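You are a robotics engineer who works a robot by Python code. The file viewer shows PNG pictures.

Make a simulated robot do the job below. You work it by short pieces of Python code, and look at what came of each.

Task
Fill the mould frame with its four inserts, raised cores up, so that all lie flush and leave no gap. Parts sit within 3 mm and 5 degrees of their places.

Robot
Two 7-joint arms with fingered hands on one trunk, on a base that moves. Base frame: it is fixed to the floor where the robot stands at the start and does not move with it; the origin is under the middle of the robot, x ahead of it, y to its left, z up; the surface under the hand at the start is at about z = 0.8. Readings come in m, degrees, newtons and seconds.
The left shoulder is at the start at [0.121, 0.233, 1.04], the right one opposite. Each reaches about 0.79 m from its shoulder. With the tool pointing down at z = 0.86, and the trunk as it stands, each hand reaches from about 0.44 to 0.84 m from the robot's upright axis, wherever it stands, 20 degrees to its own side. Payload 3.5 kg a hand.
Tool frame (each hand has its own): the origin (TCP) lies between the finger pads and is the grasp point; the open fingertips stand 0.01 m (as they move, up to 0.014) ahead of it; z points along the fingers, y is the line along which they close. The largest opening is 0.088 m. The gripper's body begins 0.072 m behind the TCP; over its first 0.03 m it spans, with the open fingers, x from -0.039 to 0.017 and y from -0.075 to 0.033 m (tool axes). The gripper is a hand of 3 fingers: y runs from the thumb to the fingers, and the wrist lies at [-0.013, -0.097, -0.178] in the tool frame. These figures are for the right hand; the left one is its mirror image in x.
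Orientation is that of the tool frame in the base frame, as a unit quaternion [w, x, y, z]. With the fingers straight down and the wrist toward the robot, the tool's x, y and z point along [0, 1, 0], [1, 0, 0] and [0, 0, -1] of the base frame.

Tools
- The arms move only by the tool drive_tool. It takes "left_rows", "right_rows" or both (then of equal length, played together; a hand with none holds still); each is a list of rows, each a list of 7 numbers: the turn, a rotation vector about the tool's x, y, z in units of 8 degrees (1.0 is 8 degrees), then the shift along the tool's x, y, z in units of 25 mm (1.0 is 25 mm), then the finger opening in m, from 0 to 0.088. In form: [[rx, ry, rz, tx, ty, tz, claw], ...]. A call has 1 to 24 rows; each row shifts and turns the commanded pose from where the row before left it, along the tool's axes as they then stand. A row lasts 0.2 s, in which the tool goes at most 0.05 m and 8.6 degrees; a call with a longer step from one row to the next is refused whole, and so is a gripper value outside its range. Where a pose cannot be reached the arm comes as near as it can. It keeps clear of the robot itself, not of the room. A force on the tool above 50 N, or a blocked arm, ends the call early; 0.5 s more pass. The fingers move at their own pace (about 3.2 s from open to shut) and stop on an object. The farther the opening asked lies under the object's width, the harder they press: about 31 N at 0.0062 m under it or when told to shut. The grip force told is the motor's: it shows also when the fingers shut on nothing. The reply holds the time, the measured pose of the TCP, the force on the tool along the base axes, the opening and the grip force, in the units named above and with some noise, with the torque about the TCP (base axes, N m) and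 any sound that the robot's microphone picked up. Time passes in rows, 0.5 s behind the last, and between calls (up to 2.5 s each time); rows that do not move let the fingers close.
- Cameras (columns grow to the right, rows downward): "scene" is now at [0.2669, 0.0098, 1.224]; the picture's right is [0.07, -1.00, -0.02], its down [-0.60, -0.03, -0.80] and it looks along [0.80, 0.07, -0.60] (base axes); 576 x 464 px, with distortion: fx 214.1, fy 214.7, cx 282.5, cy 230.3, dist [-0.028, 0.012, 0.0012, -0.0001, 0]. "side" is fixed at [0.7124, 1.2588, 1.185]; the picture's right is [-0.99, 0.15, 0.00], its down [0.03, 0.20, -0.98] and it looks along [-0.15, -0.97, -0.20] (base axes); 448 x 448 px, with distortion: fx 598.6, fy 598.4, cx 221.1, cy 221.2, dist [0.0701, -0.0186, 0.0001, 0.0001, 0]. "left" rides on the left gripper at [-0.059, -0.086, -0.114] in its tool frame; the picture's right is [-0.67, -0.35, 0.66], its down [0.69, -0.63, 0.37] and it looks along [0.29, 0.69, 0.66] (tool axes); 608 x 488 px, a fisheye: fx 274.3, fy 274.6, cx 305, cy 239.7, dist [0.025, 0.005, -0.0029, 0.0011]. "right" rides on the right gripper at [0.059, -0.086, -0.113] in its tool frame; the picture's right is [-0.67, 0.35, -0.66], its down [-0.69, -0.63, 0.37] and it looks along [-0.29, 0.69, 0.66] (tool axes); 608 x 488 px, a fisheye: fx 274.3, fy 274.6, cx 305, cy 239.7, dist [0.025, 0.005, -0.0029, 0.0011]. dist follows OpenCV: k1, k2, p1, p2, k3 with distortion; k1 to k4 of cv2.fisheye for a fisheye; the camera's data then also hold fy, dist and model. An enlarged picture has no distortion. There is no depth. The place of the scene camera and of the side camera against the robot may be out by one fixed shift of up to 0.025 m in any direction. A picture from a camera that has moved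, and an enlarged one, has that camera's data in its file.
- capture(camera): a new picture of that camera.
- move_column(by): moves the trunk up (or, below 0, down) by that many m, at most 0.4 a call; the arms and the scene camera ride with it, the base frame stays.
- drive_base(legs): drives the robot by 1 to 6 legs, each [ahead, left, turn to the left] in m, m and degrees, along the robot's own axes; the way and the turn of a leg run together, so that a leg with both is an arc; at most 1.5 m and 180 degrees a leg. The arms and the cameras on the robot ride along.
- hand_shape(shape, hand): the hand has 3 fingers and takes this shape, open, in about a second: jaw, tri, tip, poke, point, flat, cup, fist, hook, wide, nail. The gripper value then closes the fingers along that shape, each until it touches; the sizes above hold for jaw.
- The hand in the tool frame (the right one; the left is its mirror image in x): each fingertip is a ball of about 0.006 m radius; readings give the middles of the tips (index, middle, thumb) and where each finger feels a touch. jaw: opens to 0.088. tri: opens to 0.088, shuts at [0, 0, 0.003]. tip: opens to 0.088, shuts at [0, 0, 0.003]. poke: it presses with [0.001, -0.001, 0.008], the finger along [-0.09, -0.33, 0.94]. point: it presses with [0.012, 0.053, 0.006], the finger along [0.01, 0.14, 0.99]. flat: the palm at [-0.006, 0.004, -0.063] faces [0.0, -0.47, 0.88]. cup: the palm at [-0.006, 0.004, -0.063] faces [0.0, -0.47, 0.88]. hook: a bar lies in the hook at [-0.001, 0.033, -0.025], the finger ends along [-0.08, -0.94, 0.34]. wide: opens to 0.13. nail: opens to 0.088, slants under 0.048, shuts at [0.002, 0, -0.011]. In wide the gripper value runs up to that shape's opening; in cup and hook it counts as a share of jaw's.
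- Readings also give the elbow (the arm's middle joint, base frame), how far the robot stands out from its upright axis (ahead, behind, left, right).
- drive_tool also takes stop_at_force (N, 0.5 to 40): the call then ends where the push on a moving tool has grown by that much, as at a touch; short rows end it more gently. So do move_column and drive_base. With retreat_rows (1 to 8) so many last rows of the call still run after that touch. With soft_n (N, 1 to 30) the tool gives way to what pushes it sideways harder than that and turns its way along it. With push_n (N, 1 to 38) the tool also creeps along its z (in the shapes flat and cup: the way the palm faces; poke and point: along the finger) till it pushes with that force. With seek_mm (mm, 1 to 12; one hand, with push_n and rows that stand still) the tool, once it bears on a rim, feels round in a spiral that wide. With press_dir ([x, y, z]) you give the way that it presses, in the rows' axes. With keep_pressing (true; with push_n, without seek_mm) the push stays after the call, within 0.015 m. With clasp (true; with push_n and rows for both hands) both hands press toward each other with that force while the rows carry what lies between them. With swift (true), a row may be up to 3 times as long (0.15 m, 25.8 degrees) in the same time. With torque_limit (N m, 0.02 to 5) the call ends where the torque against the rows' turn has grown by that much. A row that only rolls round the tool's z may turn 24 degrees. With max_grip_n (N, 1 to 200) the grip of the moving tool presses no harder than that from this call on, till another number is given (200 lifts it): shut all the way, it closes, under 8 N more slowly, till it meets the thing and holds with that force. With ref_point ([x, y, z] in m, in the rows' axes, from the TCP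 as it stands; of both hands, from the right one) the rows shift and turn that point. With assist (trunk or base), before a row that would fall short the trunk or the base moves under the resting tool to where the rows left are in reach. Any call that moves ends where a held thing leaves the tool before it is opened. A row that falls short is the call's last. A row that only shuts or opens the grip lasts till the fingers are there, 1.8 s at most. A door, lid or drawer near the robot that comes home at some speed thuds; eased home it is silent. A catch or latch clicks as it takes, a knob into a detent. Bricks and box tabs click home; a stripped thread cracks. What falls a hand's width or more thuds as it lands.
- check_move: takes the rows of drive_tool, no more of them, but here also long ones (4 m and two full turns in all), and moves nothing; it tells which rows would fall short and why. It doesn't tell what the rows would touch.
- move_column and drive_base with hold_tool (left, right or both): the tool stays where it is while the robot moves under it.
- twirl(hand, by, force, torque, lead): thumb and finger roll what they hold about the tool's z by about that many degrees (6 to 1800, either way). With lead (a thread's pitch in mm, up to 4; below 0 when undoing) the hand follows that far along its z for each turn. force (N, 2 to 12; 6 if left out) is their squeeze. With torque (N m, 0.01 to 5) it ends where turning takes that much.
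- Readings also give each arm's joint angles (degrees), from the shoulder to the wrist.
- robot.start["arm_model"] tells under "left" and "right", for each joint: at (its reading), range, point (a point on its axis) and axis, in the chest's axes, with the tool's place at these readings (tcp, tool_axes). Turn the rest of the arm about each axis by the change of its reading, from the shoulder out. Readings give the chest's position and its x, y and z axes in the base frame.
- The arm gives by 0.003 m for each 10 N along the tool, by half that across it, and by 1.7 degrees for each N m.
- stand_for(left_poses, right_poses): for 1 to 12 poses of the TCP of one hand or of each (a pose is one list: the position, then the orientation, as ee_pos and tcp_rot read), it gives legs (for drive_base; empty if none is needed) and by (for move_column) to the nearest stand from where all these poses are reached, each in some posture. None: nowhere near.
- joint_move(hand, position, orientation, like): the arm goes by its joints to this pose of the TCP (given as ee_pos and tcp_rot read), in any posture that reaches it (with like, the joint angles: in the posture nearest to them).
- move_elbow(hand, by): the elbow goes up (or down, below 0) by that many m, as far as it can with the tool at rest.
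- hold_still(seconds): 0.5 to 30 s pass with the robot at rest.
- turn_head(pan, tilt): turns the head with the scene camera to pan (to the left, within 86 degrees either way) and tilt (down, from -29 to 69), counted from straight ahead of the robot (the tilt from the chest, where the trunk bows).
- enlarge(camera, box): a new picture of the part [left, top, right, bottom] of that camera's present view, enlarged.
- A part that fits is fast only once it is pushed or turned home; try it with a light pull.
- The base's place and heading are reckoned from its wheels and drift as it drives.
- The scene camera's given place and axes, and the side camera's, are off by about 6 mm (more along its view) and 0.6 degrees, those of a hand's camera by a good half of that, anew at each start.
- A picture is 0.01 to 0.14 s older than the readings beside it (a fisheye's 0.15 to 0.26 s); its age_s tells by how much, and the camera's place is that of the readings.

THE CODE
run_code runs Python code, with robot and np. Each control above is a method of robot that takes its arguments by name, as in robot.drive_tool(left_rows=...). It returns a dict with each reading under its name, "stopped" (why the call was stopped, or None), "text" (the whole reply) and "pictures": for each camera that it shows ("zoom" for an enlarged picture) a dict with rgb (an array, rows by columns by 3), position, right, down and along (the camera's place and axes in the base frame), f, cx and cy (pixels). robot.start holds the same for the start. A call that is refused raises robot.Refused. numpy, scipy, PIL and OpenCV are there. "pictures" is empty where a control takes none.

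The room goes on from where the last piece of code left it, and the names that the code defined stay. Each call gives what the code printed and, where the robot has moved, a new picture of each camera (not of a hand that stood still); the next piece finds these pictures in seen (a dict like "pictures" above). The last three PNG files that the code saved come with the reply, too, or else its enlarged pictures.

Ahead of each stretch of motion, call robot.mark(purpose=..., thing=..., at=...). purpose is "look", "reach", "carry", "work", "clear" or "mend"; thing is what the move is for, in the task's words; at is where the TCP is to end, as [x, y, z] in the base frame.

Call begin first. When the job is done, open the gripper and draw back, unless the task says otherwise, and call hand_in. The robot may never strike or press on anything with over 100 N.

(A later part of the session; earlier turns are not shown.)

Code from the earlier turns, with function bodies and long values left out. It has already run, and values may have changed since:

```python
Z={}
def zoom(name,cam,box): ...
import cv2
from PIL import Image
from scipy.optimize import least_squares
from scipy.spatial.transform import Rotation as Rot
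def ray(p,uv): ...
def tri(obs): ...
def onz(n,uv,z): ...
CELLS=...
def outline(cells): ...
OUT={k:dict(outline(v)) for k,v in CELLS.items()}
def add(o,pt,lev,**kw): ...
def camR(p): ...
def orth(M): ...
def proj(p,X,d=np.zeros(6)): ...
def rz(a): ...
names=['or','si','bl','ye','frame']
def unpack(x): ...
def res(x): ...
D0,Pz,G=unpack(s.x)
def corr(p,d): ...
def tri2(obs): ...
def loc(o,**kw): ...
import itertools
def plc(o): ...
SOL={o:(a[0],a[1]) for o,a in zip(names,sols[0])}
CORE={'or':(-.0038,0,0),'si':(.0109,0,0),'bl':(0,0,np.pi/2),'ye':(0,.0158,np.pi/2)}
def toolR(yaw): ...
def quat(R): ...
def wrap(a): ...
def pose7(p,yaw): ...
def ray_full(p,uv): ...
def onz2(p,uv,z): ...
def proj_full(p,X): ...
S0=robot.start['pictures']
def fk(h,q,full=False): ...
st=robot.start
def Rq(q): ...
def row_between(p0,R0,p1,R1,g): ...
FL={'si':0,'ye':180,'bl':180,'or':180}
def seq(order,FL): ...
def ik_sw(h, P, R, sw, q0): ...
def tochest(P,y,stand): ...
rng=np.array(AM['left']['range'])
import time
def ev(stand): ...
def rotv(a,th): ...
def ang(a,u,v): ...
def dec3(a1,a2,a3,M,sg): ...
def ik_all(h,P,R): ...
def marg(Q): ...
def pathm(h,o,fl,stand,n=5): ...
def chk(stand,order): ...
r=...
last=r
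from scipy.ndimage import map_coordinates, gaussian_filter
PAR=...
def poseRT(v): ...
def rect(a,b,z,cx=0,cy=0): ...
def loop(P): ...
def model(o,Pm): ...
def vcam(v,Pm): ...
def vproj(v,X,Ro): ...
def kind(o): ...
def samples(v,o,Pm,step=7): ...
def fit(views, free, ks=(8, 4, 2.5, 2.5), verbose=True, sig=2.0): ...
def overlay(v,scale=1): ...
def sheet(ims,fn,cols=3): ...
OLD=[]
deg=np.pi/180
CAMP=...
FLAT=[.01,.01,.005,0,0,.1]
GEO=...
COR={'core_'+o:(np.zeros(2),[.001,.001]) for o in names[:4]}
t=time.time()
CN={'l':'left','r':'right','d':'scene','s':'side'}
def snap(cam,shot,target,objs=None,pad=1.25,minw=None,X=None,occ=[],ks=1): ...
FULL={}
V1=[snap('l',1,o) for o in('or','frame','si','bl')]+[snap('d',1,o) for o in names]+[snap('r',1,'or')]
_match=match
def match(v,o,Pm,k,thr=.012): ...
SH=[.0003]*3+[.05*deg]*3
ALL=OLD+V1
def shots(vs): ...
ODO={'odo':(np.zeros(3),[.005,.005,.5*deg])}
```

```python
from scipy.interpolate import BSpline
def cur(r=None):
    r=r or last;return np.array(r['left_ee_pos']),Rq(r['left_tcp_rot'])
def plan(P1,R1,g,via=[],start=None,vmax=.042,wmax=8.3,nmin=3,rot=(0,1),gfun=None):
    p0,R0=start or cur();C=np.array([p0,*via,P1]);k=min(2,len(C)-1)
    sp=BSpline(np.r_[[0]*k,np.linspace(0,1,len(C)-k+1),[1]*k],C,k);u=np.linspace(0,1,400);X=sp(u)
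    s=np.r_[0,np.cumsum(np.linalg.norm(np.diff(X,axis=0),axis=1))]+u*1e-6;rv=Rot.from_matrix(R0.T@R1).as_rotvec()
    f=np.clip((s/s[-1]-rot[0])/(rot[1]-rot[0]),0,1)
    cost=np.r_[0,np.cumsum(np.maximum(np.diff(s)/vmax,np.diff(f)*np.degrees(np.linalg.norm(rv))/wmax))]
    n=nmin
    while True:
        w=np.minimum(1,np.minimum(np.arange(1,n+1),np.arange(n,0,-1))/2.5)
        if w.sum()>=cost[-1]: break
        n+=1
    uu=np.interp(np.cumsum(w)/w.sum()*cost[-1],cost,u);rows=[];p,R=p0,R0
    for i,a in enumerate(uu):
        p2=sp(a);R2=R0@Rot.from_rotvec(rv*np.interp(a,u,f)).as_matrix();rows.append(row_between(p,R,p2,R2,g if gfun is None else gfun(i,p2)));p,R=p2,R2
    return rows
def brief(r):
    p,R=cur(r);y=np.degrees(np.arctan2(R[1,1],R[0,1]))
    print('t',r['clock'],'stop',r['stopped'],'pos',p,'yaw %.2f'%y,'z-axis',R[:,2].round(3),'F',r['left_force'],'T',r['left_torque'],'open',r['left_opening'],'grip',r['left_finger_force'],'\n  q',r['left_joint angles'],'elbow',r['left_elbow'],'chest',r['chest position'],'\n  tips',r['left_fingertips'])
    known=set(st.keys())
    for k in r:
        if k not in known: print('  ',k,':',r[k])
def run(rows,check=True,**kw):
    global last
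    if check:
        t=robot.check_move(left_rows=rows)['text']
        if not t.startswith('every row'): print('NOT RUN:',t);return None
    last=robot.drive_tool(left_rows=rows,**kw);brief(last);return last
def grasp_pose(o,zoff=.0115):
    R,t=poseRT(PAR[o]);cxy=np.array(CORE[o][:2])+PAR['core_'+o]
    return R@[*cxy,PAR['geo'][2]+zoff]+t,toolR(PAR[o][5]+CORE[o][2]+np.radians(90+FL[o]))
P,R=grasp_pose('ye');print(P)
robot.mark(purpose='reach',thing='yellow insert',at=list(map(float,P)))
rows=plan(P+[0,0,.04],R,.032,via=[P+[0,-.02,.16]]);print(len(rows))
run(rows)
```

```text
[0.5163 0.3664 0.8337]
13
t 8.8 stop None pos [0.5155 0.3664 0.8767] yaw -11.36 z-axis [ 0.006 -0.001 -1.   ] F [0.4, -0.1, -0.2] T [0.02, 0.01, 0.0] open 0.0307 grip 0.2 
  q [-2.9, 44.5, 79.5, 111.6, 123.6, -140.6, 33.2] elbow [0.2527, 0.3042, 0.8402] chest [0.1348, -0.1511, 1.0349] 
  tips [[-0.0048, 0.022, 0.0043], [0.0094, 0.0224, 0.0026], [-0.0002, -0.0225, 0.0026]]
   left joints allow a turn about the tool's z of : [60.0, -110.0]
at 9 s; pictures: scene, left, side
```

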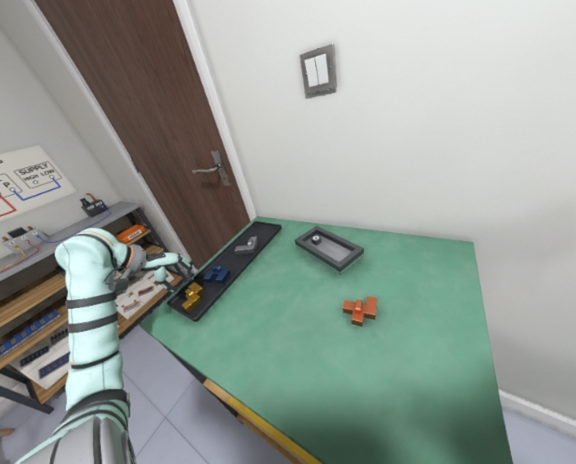

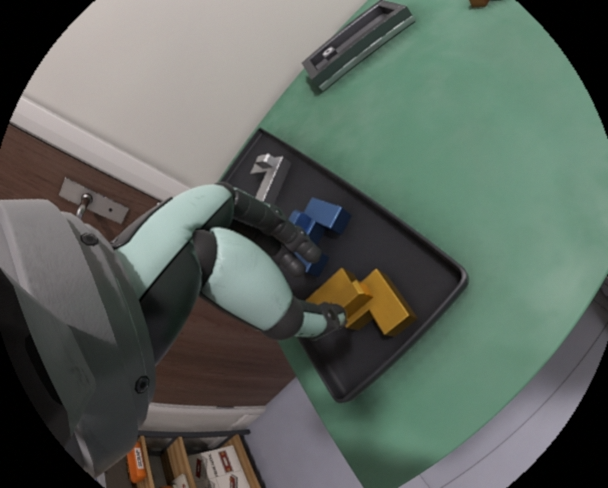

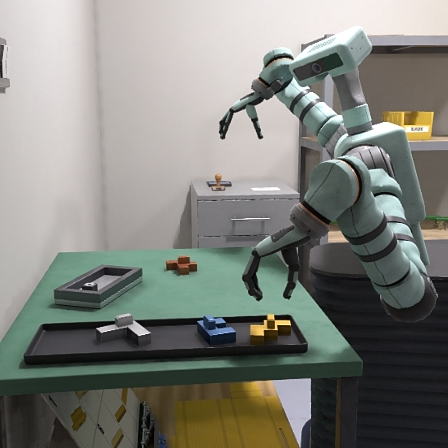

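```python
def simulate(r0,rows,W=np.ones(7),bias=0,qref=None):
    q=np.array(r0['left_joint angles'],float);Rc_=orth(np.array(r0['chest axes']).T);pc_=np.array(r0['chest position']);p,R=fk('left',q);out=[]
    for row in rows:
        for _ in range(2):
            p=p+R@np.array(row[3:6])*.025/2;R=R@Rot.from_rotvec(np.radians(np.array(row[:3])*4)).as_matrix()
            for it in range(3):
                a,b,pts,axs=fk('left',q,True);J=np.r_[np.cross(axs,a-pts).T,axs.T];e=np.r_[p-a,Rot.from_matrix(R@b.T).as_rotvec()]
                Ji=np.diag(W)@J.T@np.linalg.inv(J@np.diag(W)@J.T+1e-6*np.eye(6));q=q+np.degrees(Ji@e)
                if bias and it==0: q=q+(np.eye(7)-Ji@J)@((rng.mean(1) if qref is None else qref)-q)*bias
        out.append((q.copy(),Rc_@fk('left',q,True)[2][3]+pc_))
    return out
for b in(0,.02,.1): print(b,[a.round(2) for a in simulate(r,rows,bias=b)[-1]])
def place_pose_nom(o,zoff=.0115):
    k,t=SOL[o];Rf,tf=poseRT(PAR['frame']);c=PAR['geo'][0];cxy=np.array(CORE[o][:2])+PAR['core_'+o]
    return Rf@(rz(k*np.pi/2)@[*cxy,0]+[t[0]*c,t[1]*c,PAR['fgeo'][3]+PAR['geo'][2]+zoff])+tf,toolR(PAR['frame'][5]+k*np.pi/2+CORE[o][2]+np.radians(90+FL[o]))
P2,R2=place_pose_nom('ye')
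for b in(0,.02,.1):
    print('bias',b)
    for q,e in simulate(last,plan(P2,R2,.03),bias=b)[::2]: print(q.round(0),e.round(3))
V2=[snap('l',2,'ye',pad=1.1),snap('l',2,'bl'),snap('l',2,'si')]
ALL=OLD+V1+V2
fit(ALL,{**CAMP,**ODO,**{o:(None,FLAT) for o in names},**shots(ALL)},ks=(30,6,3),verbose=False)
fit(ALL,{**CAMP,**ODO,**{o:(None,FLAT) for o in names},**GEO,**COR,**shots(ALL)},ks=(3,2.5))
vs=snap('s',2,'ye',minw=150)
sheet([overlay(v) for v in V2]+[overlay(vs)],'ov2.png',2)
```

```text
0 [array([ 126.56,  163.28, -108.85,  110.24,  120.59,  -73.43,   -2.63]), array([0.14, 0.32, 1.02])]
0.02 [array([ 111.32,  159.4 , -108.62,  110.6 ,  127.24,  -58.63,  -11.51]), array([0.14, 0.32, 1.08])]
0.1 [array([ 100.84,  156.95, -107.67,  110.83,  134.05,  -49.76,  -19.17]), array([0.15, 0.32, 1.12])]
bias 0
[  -1.   45.   77.  112.  122. -140.   34.] [0.262 0.303 0.838]
[   6.   46.   67.  114.  116. -138.   37.] [0.301 0.291 0.831]
[  16.   46.   55.  113.  108. -136.   39.] [0.35  0.269 0.827]
[  28.   44.   44.  108.   98. -134.   38.] [0.399 0.236 0.826]
[  39.   40.   35.  100.   87. -130.   33.] [0.444 0.193 0.83 ]
[  49.   37.   28.   90.   76. -123.   26.] [0.479 0.155 0.844]
bias 0.02
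[  -4.   45.   77.  112.  121. -136.   32.] [0.253 0.308 0.844]
[  -1.   49.   65.  114.  113. -126.   32.] [0.276 0.31  0.85 ]
[   5.   54.   51.  112.  105. -116.   33.] [0.314 0.311 0.862]
[  14.   59.   36.  108.   98. -108.   34.] [0.361 0.304 0.879]
[  27.   62.   20.   99.   92. -101.   33.] [0.412 0.283 0.895]
[ 41.  61.   6.  89.  88. -96.  30.] [0.459 0.248 0.905]
bias 0.1
[ -13.   48.   74.  112.  117. -120.   25.] [0.22  0.325 0.87 ]
[-22.  58.  63. 113. 109. -96.  23.] [0.222 0.351 0.924]
[-20.  70.  50. 111. 104. -83.  26.] [0.27  0.36  0.961]
[ -8.  81.  33. 106. 100. -74.  29.] [0.331 0.353 0.991]
[ 18.  90.   1.  99. 100. -65.  30.] [0.395 0.328 1.019]
[ 44.  80. -18.  90.  96. -72.  29.] [0.451 0.288 0.989]
r_frame/frame:615,0.13 l_frame/frame:473,0.23 s_frame/frame:319,0.18 r_or/or:355,0.31 l_or/or:250,0.31 c_or/or:229,0.25 l_si/si:252,0.24 l_bl/bl:329,0.37 l_ye/ye:380,0.34 s_si/si:235,0.39 s_bl/bl:213,0.40 s_ye/ye:216,0.34 r_si/si:211,0.41 r_bl/bl:228,0.36 c_bl/bl:222,0.40 c_ye/ye:263,0.29 s_or/or:164,0.38 r_fa/frame:603,0.11 r_fb/frame:595,0.15 s_fa/frame:385,0.28 l1_or/or:427,0.41 l1_frame/frame:511,0.19 l1_si/si:257,0.28 l1_bl/bl:281,0.33 d1_or/or:301,0.28 d1_si/si:136,0.37 d1_bl/bl:173,0.51 d1_ye/ye:196,0.36 d1_frame/frame:424,0.12 r1_or/or:318,0.28 l2_ye/ye:380,0.47 l2_bl/bl:313,0.45 l2_si/si:335,0.66
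cam_l [-0.31  3.23 -3.99 -0.11  0.12  0.36] +- [1.71 1.8  1.64 0.06 0.05 0.06]
cam_r [ 1.22  2.36 -1.29 -0.17 -0.26  0.16] +- [1.71 1.77 1.65 0.07 0.04 0.06]
cam_c [ 0.8  -2.7  16.46 -0.17  0.57  0.42] +- [2.09 1.79 1.74 0.09 0.12 0.06]
cam_s [-21.38  10.73   4.72   0.27   0.21   0.21] +- [2.54 1.61 2.41 0.02 0.08 0.04]
cam_d [ 5.01 -3.21 18.62 -0.15  0.68  0.48] +- [1.84 1.7  1.74 0.07 0.09 0.07]
odo [ 1.45 -0.82 -0.28] +- [0.52 0.56 0.04]
or [622.6  -47.1  800.27   0.     0.     3.31] +- [1.85 1.95 1.54 0.   0.   0.09]
si [738.48 319.88 804.09   0.     0.    22.89] +- [1.91 2.05 1.54 0.   0.   0.1 ]
bl [614.59 357.02 804.38   0.     0.    11.52] +- [1.87 1.97 1.53 0.   0.   0.11]
ye [514.28 352.99 804.49   0.     0.   -11.82] +- [1.83 1.91 1.54 0.   0.   0.1 ]
frame [795.59  79.42 800.2    0.     0.    64.03] +- [1.92 2.07 1.58 0.   0.   0.08]
geo [ 21.88   0.34  16.98  16.19  25.57  11.75   2.39 826.42] +- [0.03 0.01 0.04 0.05 0.07 0.04 0.07 3.91]
fgeo [183.01  95.42  29.04  11.4    0.21   1.03   0.32   1.62] +- [0.22 0.14 0.41 0.41 0.04 0.04 0.04 0.41]
core_or [-0.4  -0.04] +- [0.06 0.04]
core_si [ 0.21 -0.  ] +- [0.09 0.05]
core_bl [0.32 0.1 ] +- [0.06 0.06]
core_ye [-0.05 -0.38] +- [0.05 0.06]
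sh_l1 [ 0.23  0.4   0.14 -0.05  0.04 -0.02] +- [0.25 0.25 0.25 0.03 0.03 0.03]
sh_d1 [ 0.   -0.    0.01 -0.    0.    0.  ] +- [0.3  0.3  0.3  0.05 0.05 0.05]
sh_r1 [ 0.08 -0.31  0.01  0.04  0.01  0.07] +- [0.28 0.27 0.27 0.04 0.04 0.04]
sh_l2 [ 0.46 -0.06  0.09  0.02  0.08 -0.01] +- [0.24 0.29 0.28 0.04 0.03 0.04]
at 9 s; pictures: ov2.png
```

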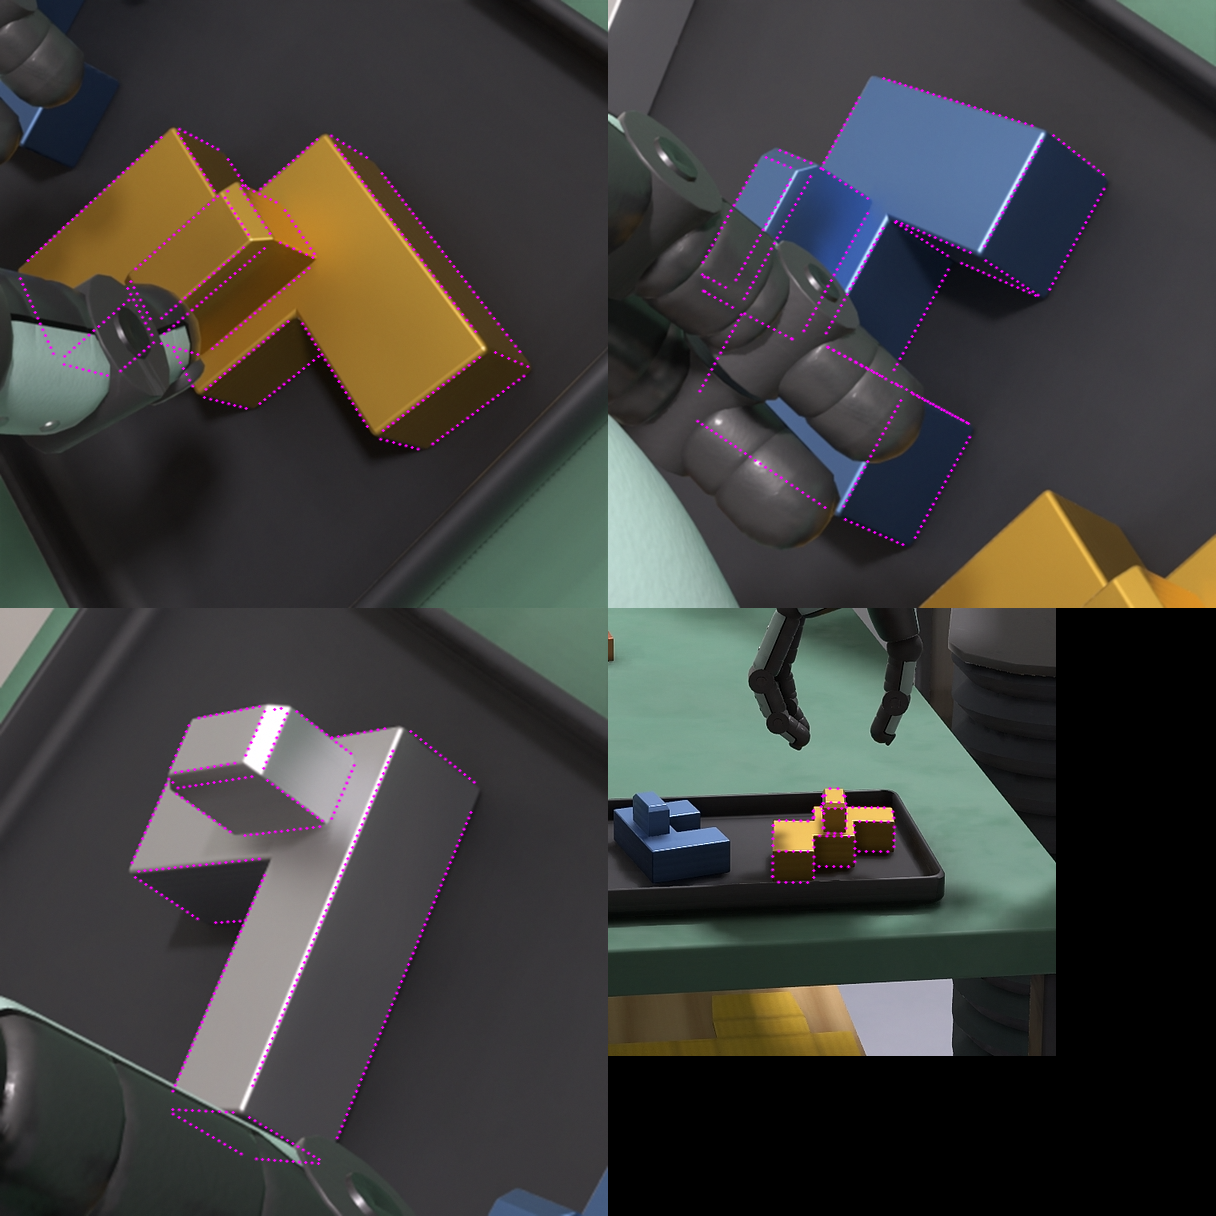

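```python
def tipsW(r=None):
    r=r or last;p,R=cur(r);return np.array(r['left_fingertips'])@R.T+p
def ovtips(v,r=None,scale=1):
    im=overlay(v,scale);Ro=vcam(v,PAR)
    for X in tipsW(r):
        d=X-Ro[1];d/=np.linalg.norm(d);a=np.cross(d,[0,0,1]);a/=np.linalg.norm(a);b=np.cross(d,a);t=np.linspace(0,2*np.pi,20)[:,None]
        for u in vproj(v,np.r_[X+.006*(a*np.cos(t)+b*np.sin(t)),[X]],Ro): cv2.circle(im,tuple(int(k) for k in np.round(((u+.5)*scale-.5)*16)),16,(0,255,255),-1,cv2.LINE_AA,4)
    return im
vt=[snap(c_,2,'ye',X=tipsW(),pad=1.6,minw=50) for c_ in 'sdl']
sheet([ovtips(vt[0],scale=2),ovtips(vt[1],scale=2)[:,150:1050],ovtips(vt[2],scale=1.45)],'ov3.png',2)
print(FULL['l',2]['position'],last['pictures'].keys())
```

```text
[0.4195 0.3249 0.9881] dict_keys([])
at 9 s; pictures: ov3.png
```

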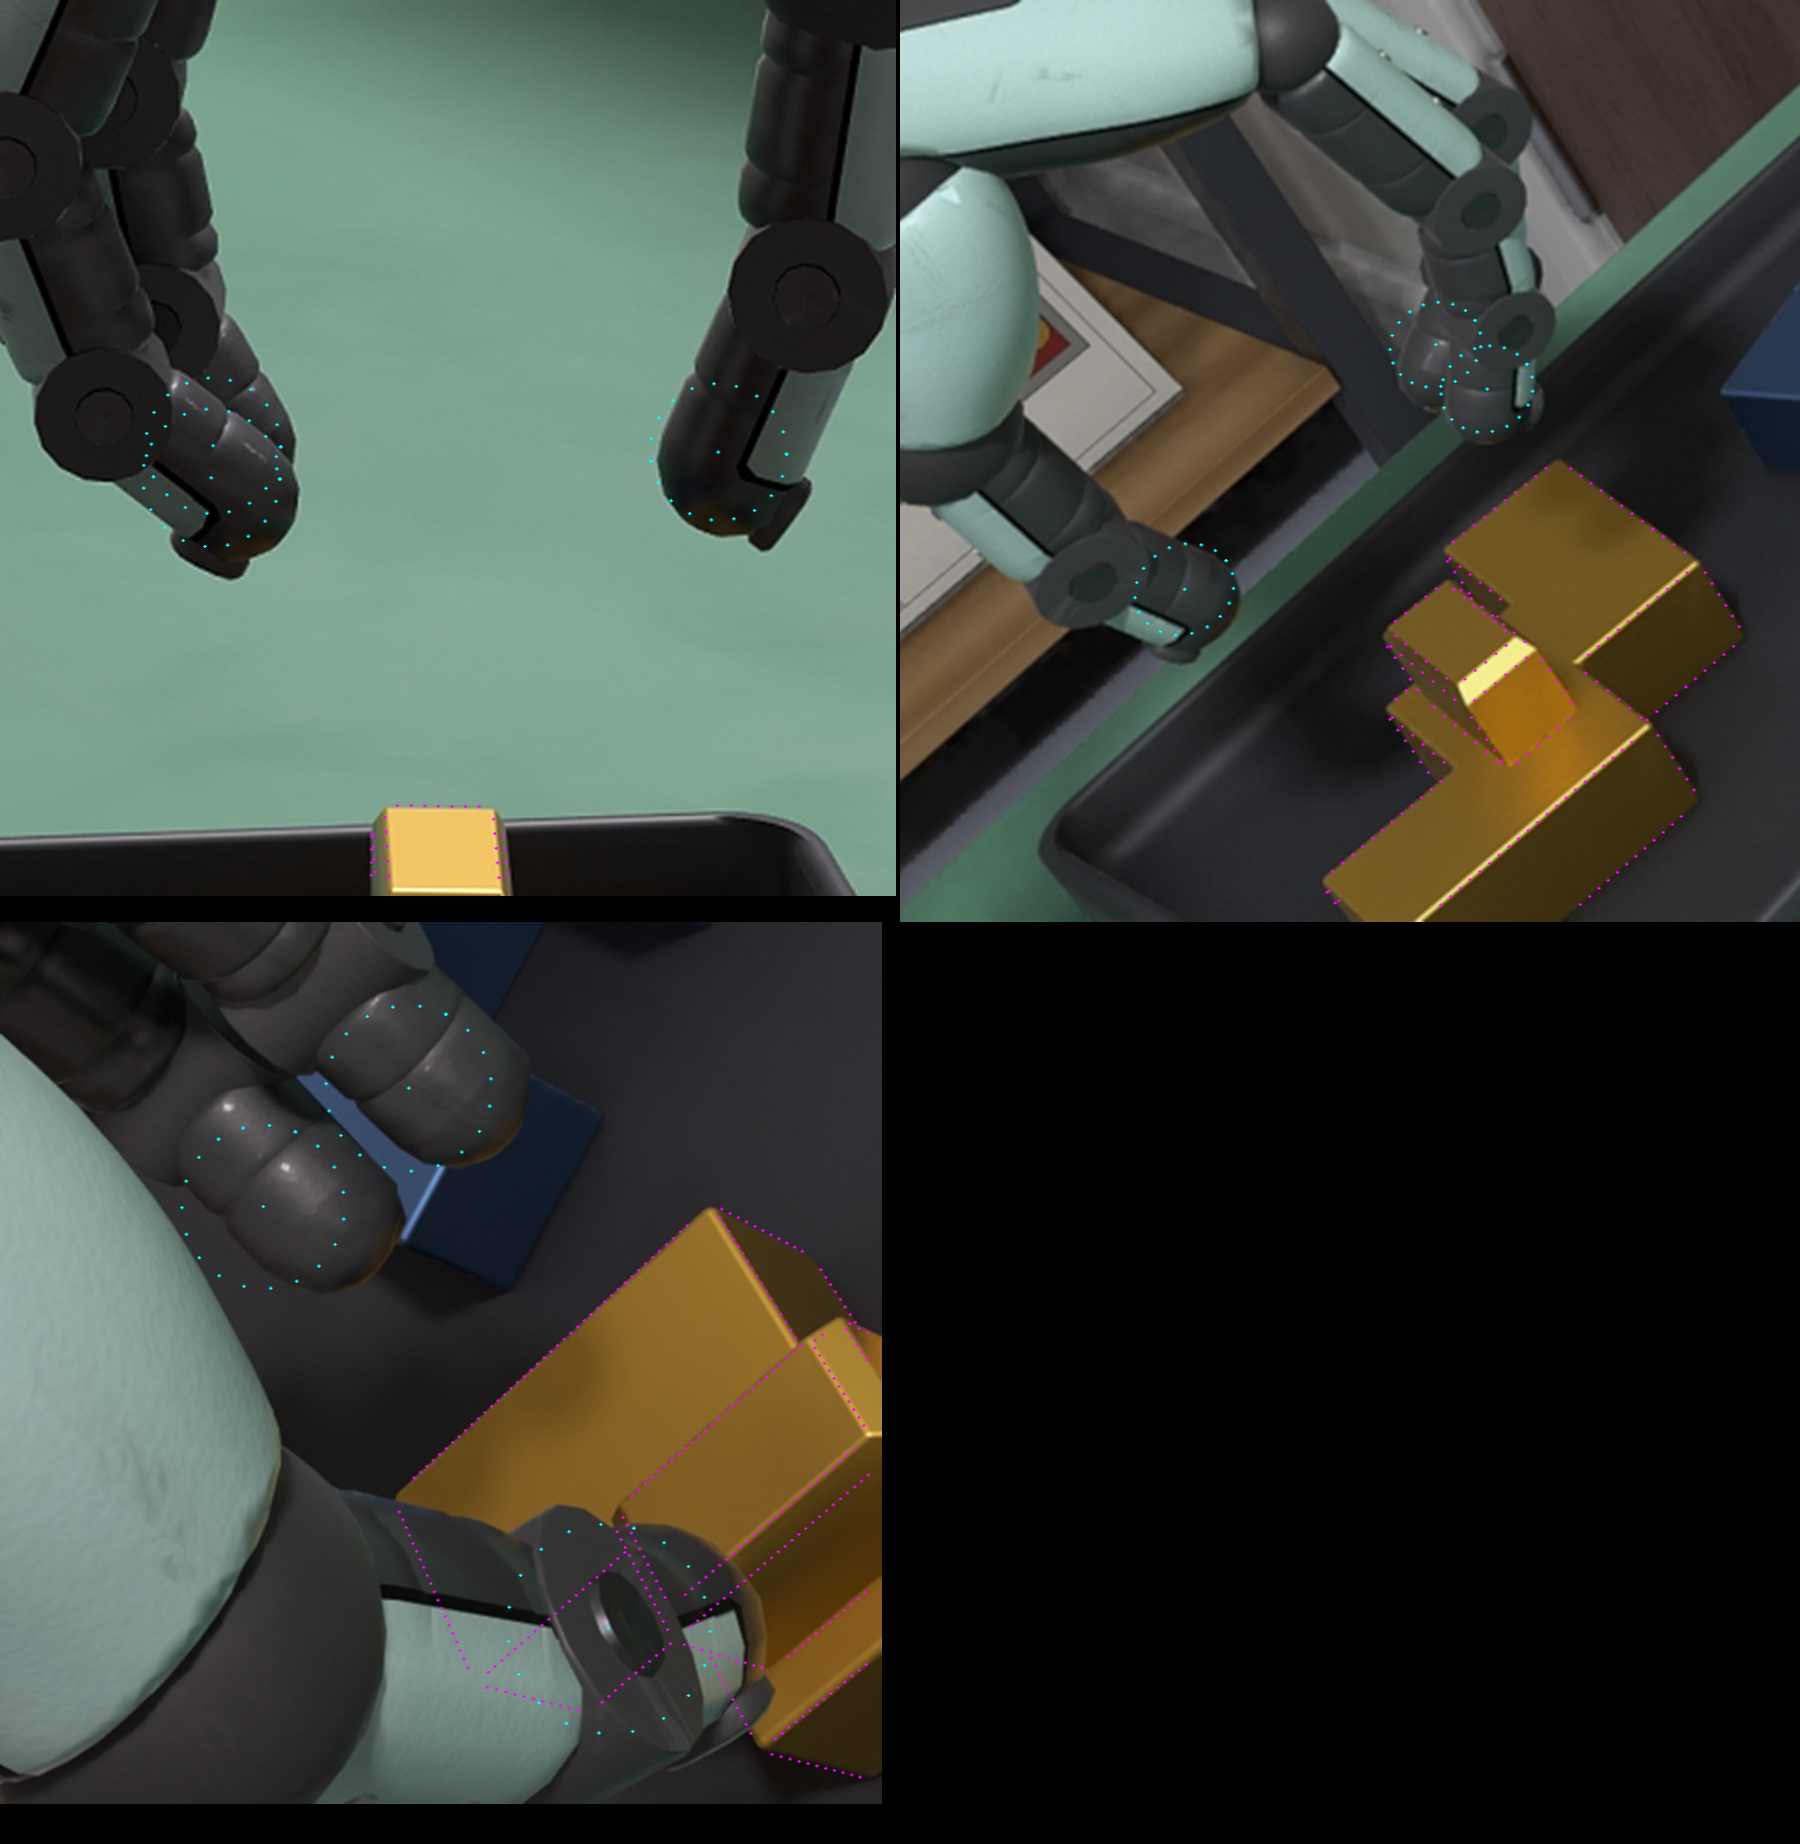

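```python
rr=robot.capture(camera='left');print(rr['text'],rr.keys())
for i in range(3):
    pp=robot.capture(camera='left')['pictures']['left'];print(pp['position'],pp['along'],pp['right'])
p,R=cur(st);Rtc=R.T@orth(camR(S0['left']));ptc=R.T@(S0['left']['position']-p);print(ptc,Rtc)
p,R=cur(r);Rtc2=R.T@orth(camR(FULL['l',1]));ptc2=R.T@(FULL['l',1]['position']-p);print(ptc2,Rtc2)
Rtc=orth(Rtc+Rtc2);ptc=(ptc+ptc2)/2
def tool_from(pp):
    R=orth(camR(pp))@Rtc.T;return pp['position']-R@ptc,R
print(tool_from(pp),cur())
p,R=tool_from(pp);TW=np.array(last['left_fingertips'])@R.T+p
obs=[(0,[(231/2,493/2),(228/2,447/2),(725/2,469/2)]),(1,[((1444-900+150)/2,362/2),((1489-900+150)/2,400/2),((1191-900+150)/2,600/2)]),(2,[(322/1.45,(1212-922)/1.45),(450/1.45,(1088-922)/1.45),(667/1.45,(1627-922)/1.45)])]
def ftip(d): return np.concatenate([(vproj(vt[i],TW+d,vcam(vt[i],PAR))-np.array(u)).ravel()/vt[i]['p']['f']*np.linalg.norm(TW[0]-vcam(vt[i],PAR)[1])*1000 for i,u in obs])
s=least_squares(ftip,np.zeros(3));print('offset',s.x*1000,s.fun.round(1))
```

```text
taken dict_keys(['stopped', 'text', 'taken', 'pictures'])
[0.4195 0.3249 0.9881] [ 0.7404  0.142  -0.657 ] [-0.4708 -0.5882 -0.6576]
[0.4195 0.3249 0.9881] [ 0.7404  0.142  -0.657 ] [-0.4708 -0.5882 -0.6576]
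[0.4195 0.3249 0.9881] [ 0.7404  0.142  -0.657 ] [-0.4708 -0.5882 -0.6576]
[-0.0602 -0.0865 -0.112 ] [[-0.6701  0.6848  0.2863]
 [-0.3477 -0.6303  0.6941]
 [ 0.6558  0.3656  0.6605]]
[-0.0601 -0.0863 -0.113 ] [[-0.6699  0.6856  0.2848]
 [-0.3471 -0.6283  0.6962]
 [ 0.6563  0.3676  0.6589]]
(array([0.5165, 0.3667, 0.8759]), array([[ 0.198 ,  0.9802,  0.0037],
       [ 0.9802, -0.198 , -0.0003],
       [ 0.0004,  0.0037, -1.    ]])) (array([0.5155, 0.3664, 0.8767]), array([[ 0.1969,  0.9804,  0.0056],
       [ 0.9804, -0.1969, -0.0006],
       [ 0.0006,  0.0056, -1.    ]]))
offset [-2.3261 -1.9834 -1.1372] [ -0.7  -3.   -0.6   4.    0.2  -0.4   7.8   7.1  -7.5  -6.   -0.2   1.2   9.2  -9.1 -10.8   8.6  -0.9   0. ]
at 9 s; pictures: none, as the robot has not moved
```

```python
obs=[(i,[u[1],u[0],u[2]]) for i,u in obs]
s=least_squares(ftip,np.zeros(3));print('offset',s.x*1000,s.fun.round(1))
TW=tipsW();s2=least_squares(ftip,np.zeros(3));print('offset',s2.x*1000,s2.fun.round(1))
print(last['text'])
print(seen['left']['position'])
```

```text
offset [-2.5107 -2.2043 -0.9641] [-0.3  0.9 -0.8 -0.4  0.3 -0.6  0.6  1.2 -0.5  0.1 -0.3  1.3 -0.  -0.2 -1.4 -0.6 -0.7 -0.1]
offset [-1.5131 -1.8585 -1.7665] [-0.3  0.8 -0.8 -0.4  0.3 -0.6  0.5  1.1 -0.5  0.1 -0.2  1.3 -0.1 -0.2 -1.4 -0.5 -0.7 -0.1]
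clock: 8.8
left_ee_pos: [0.5155, 0.3664, 0.8767]
left_tcp_rot: [0.002, 0.774, 0.634, 0.002]
left_force: [0.4, -0.1, -0.2]
left_torque: [0.02, 0.01, 0.0]
left_opening: 0.0307
left_finger_force: 0.2
left_shape: jaw
left_fingertips: [[-0.0048, 0.022, 0.0043], [0.0094, 0.0224, 0.0026], [-0.0002, -0.0225, 0.0026]]
left_joint angles: [-2.9, 44.5, 79.5, 111.6, 123.6, -140.6, 33.2]
left_elbow: [0.2527, 0.3042, 0.8402]
right_ee_pos: [0.4433, -0.3072, 1.0862]
right_tcp_rot: [0.0, 0.809, 0.587, -0.002]
right_force: [0.2, 0.2, 0.2]
right_torque: [0.01, 0.01, 0.01]
right_opening: 0.0877
right_finger_force: 0.0
right_shape: jaw
right_fingertips: [[0.0052, 0.0489, 0.0018], [-0.009, 0.0503, 0.0034], [0.0009, -0.0507, 0.0007]]
right_joint angles: [140.9, 60.1, -70.0, 123.9, -121.1, 118.1, -124.1]
right_elbow: [0.2724, -0.5706, 1.2405]
left joints allow a turn about the tool's z of: [60.0, -110.0]
trunk travel left (down, up): [-0.121, 0.334]
robot x, y, heading: [0.0779, -0.1338, -18.2]
stands out: [0.466, 0.264, 0.669, 0.409]
chest position: [0.1348, -0.1511, 1.0349]
chest axes: [[0.909, -0.299, -0.2903], [0.3121, 0.9501, -0.0014], [0.2762, -0.0893, 0.9569]]
head pan, tilt: [48.0, 21.9]
[0.4195 0.3249 0.9881]
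at 9 s; pictures: none, as the robot has not moved
```

```python
m=PAR['cam_l'].copy();m[:3]+=orth(camR(FULL['l',2])).T@[.0020,.0020,.0014];m[3:]=0
CAMP['cam_l']=(m,[.0006]*3+[.35*deg]*3)
SH=[.0005]*3+[.08*deg]*3
fit(ALL,{**CAMP,**ODO,**{o:(None,FLAT) for o in names},**GEO,**COR,**shots(ALL)},ks=(3,2.5,2.5),verbose=False)
for n in names+['cam_l']: print(n,PAR[n][:3]*1000,np.degrees(PAR[n][3:]))
print(PAR['geo']*1000,PAR['fgeo']*1000)
def toch(P,R,r=None):
    r=r or last;Rc_=orth(np.array(r['chest axes']).T);return Rc_.T@(P-r['chest position']),Rc_.T@R
def fkw(q):
    Rc_=orth(np.array(last['chest axes']).T);P,R,pts,_=fk('left',q,True);return Rc_@P+last['chest position'],Rc_@R,pts@Rc_.T+last['chest position']
SW=np.arange(-80,81,10.)
def show(P,R):
    Q=ik_all('left',*toch(P,R))[0,0]
    for s_,q in zip(SW,Q):
        if np.isfinite(q).all(): print('  ',s_,q.round(0),'m',marg(q).round(0),'elbow',fkw(q)[2][3].round(2))
    return Q
P,R=grasp_pose('ye',.013);print('ye pick');Qa=show(P+[0,0,.05],R)
P2,R2=place_pose_nom('ye',.013);print('ye place');Qb=show(P2+[0,0,.06],R2)
P3,R3=grasp_pose('si',.013);print('si pick');Qc=show(P3+[0,0,.04],R3)
print(robot.check_move(left_rows=plan(P,R,.032)))
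```

```text
or [624.6852 -45.0844 801.3064] [0.     0.     3.3806]
si [740.1405 322.0959 805.0534] [ 0.      0.     22.9548]
bl [616.1992 359.0869 805.3524] [ 0.      0.     11.5994]
ye [515.8766 354.9353 805.4713] [  0.       0.     -11.7521]
frame [797.5456  81.6683 801.1679] [ 0.      0.     64.1092]
cam_l [-3.1788  3.4474 -3.2182] [-0.1716  0.108   0.326 ]
[ 21.8855   0.3383  16.9839  16.1834  25.5769  11.7395   2.366  828.2751] [183.0384  95.4142  29.0513  11.4105   0.21     1.0286   0.3239   1.6264]
ye pick
   -70.0 [   1.   42.   84.  109.  129. -152.   36.] m 12.0 elbow [0.27 0.29 0.83]
   -60.0 [  -8.   44.   81.  109.  123. -136.   26.] m 28.0 elbow [0.23 0.31 0.85]
   -50.0 [ -16.   45.   79.  109.  120. -122.   20.] m 42.0 elbow [0.2  0.32 0.87]
   -40.0 [ -25.   46.   77.  109.  119. -110.   14.] m 41.0 elbow [0.17 0.33 0.9 ]
   -30.0 [-34.  48.  76. 109. 119. -99.   9.] m 32.0 elbow [0.15 0.34 0.93]
   -20.0 [-43.  50.  75. 109. 120. -88.   5.] m 23.0 elbow [0.13 0.35 0.97]
   -10.0 [-53.  53.  74. 109. 122. -77.  -0.] m 13.0 elbow [0.12 0.35 1.01]
   0.0 [-62.  55.  73. 109. 126. -67.  -6.] m 4.0 elbow [0.11 0.35 1.05]
   10.0 [-72.  57.  73. 109. 130. -58. -13.] m -6.0 elbow [0.11 0.34 1.09]
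   20.0 [-82.  59.  74. 109. 137. -49. -21.] m -16.0 elbow [0.12 0.34 1.13]
   30.0 [-93.  61.  75. 109. 147. -42. -32.] m -27.0 elbow [0.14 0.33 1.17]
   40.0 [-103.   63.   77.  109.  162.  -36.  -45.] m -37.0 elbow [0.16 0.31 1.21]
   50.0 [-115.   65.   79.  109. -180.  -33.  -62.] m -49.0 elbow [0.18 0.3  1.24]
   60.0 [-127.   66.   82.  109. -159.  -34.  -79.] m -61.0 elbow [0.21 0.28 1.26]
   70.0 [-139.   67.   85.  109. -139.  -37.  -94.] m -73.0 elbow [0.25 0.26 1.28]
   80.0 [-151.   68.   89.  109. -123.  -43. -103.] m -85.0 elbow [0.29 0.25 1.29]
ye place
   -80.0 [  57.   39.   29.   85.   79. -130.   29.] m 34.0 elbow [0.51 0.14 0.87]
   -70.0 [  53.   45.   23.   85.   83. -124.   30.] m 40.0 elbow [0.5  0.17 0.88]
   -60.0 [  51.   51.   17.   85.   87. -116.   31.] m 48.0 elbow [0.49 0.2  0.89]
   -50.0 [  49.   57.   11.   85.   90. -109.   31.] m 55.0 elbow [0.48 0.22 0.91]
   -40.0 [  48.   64.    4.   85.   93. -100.   31.] m 60.0 elbow [0.48 0.25 0.93]
   -30.0 [ 48.  71.  -4.  85.  96. -92.  30.] m 60.0 elbow [0.47 0.26 0.96]
   -20.0 [ 49.  77. -12.  85.  99. -84.  29.] m 60.0 elbow [0.47 0.27 0.99]
   -10.0 [ 54.  83. -24.  85. 103. -75.  28.] m 60.0 elbow [0.46 0.28 1.02]
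   0.0 [ 64.  89. -41.  85. 107. -67.  25.] m 57.0 elbow [0.46 0.28 1.05]
   10.0 [ 83.  93. -67.  85. 112. -58.  22.] m 52.0 elbow [0.46 0.28 1.09]
   20.0 [ 111.   94. -101.   85.  118.  -50.   18.] m 46.0 elbow [0.46 0.26 1.12]
   30.0 [ 134.   91. -131.   85.  126.  -42.   12.] m 16.0 elbow [0.46 0.25 1.16]
   40.0 [ 147.   86. -151.   85.  137.  -35.    4.] m -4.0 elbow [0.46 0.23 1.19]
   50.0 [ 153.   79. -164.   85.  152.  -30.   -8.] m -17.0 elbow [0.46 0.21 1.21]
   60.0 [ 155.   73. -173.   85.  172.  -26.  -24.] m -26.0 elbow [0.46 0.18 1.23]
   70.0 [ 156.   66.  179.   85. -164.  -26.  -43.] m -32.0 elbow [0.47 0.16 1.24]
   80.0 [ 155.   60.  172.   85. -141.  -29.  -58.] m -25.0 elbow [0.47 0.13 1.25]
si pick
   -80.0 [  62.   48.   30.   57.   46. -167.  155.] m -3.0 elbow [0.52 0.17 0.92]
   -30.0 [  57.   71.  -11.   57.  111. -175. -171.] m -11.0 elbow [0.49 0.24 0.98]
   -20.0 [  59.   75.  -22.   57.  109. -160. -180.] m -8.0 elbow [0.49 0.25 1.  ]
   -10.0 [  64.   79.  -35.   57.  111. -151.  176.] m -4.0 elbow [0.49 0.26 1.02]
   0.0 [  71.   83.  -50.   57.  113. -142.  172.] m -0.0 elbow [0.49 0.26 1.04]
   10.0 [  81.   85.  -68.   57.  117. -134.  168.] m 4.0 elbow [0.49 0.25 1.06]
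   20.0 [  93.   86.  -88.   57.  121. -126.  165.] m 7.0 elbow [0.49 0.25 1.08]
   30.0 [ 106.   85. -109.   57.  125. -118.  161.] m 11.0 elbow [0.49 0.24 1.11]
   40.0 [ 116.   83. -127.   57.  130. -111.  157.] m 15.0 elbow [0.5  0.23 1.13]
   50.0 [ 124.   80. -143.   57.  136. -105.  153.] m 4.0 elbow [0.5  0.21 1.14]
   60.0 [ 129.   76. -156.   57.  142.  -98.  149.] m -9.0 elbow [0.5  0.2  1.16]
   70.0 [ 131.   71. -167.   57.  148.  -92.  144.] m -20.0 elbow [0.51 0.18 1.16]
   80.0 [ 132.   67. -177.   57.  156.  -87.  139.] m -30.0 elbow [0.52 0.16 1.17]
{'stopped': None, 'text': 'every row is in reach\nleft fingertips at the last pose, as now bent (base frame): [[0.54, 0.359, 0.83], [0.543, 0.373, 0.831], [0.497, 0.373, 0.831]]', 'every row is in reach': '', 'left fingertips at the last pose, as now bent (base frame)': [[0.54, 0.359, 0.83], [0.543, 0.373, 0.831], [0.497, 0.373, 0.831]], 'pictures': {}}
at 9 s; pictures: scene, side
```

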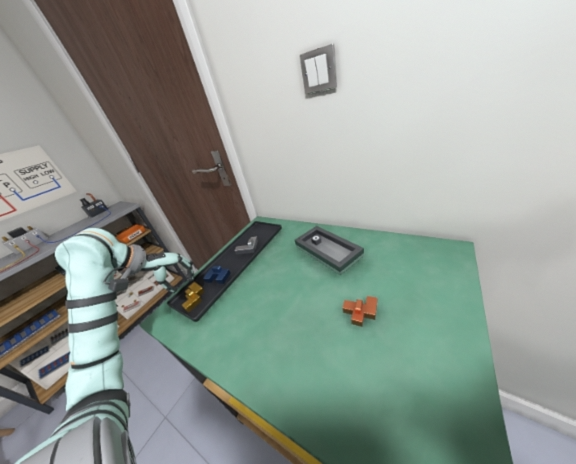

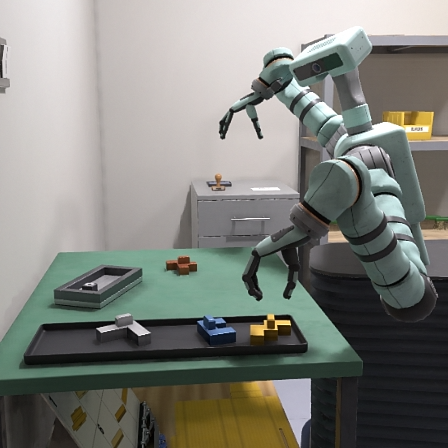

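```python
P,R=grasp_pose('ye',.013);P=P-R@[.0012,0,0]
robot.mark(purpose='reach',thing='yellow insert',at=list(map(float,P)))
def cur2(pp=None):
    p1,R1=cur();p2,R2=tool_from(pp or robot.capture(camera='left')['pictures']['left']);return (p1+p2)/2,orth(R1+R2)
rows=plan(P,R,.032,start=cur2(),vmax=.012);print(len(rows),P)
run(rows,stop_at_force=5)
vt=[snap(c_,3,'ye',pad=1.2,minw=50) for c_ in 'sdl']
print(tool_from(FULL['l',3]))
sheet([ovtips(vt[0],scale=2),ovtips(vt[1],scale=2)[:,150:1050],ovtips(vt[2],scale=1.45)],'ov4.png',2)
```

```text
6 [0.5187 0.3689 0.8355]
t 10.9 stop None pos [0.5203 0.3663 0.8356] yaw -11.93 z-axis [ 0.003 -0.003 -1.   ] F [-0.5, 0.1, 0.7] T [0.0, -0.01, 0.0] open 0.0307 grip 0.1 
  q [-0.7, 38.9, 77.2, 110.9, 115.8, -136.3, 24.4] elbow [0.2505, 0.2855, 0.8136] chest [0.1349, -0.1512, 1.0349] 
  tips [[-0.0048, 0.022, 0.0043], [0.0094, 0.0224, 0.0026], [-0.0002, -0.0225, 0.0026]]
   left joints allow a turn about the tool's z of : [70.0, -80.0]
(array([0.5186, 0.3679, 0.8345]), array([[ 0.2061,  0.9785,  0.0018],
       [ 0.9785, -0.2061, -0.0038],
       [-0.0034,  0.0026, -1.    ]]))
at 11 s; pictures: scene, left, side, ov4.png
```

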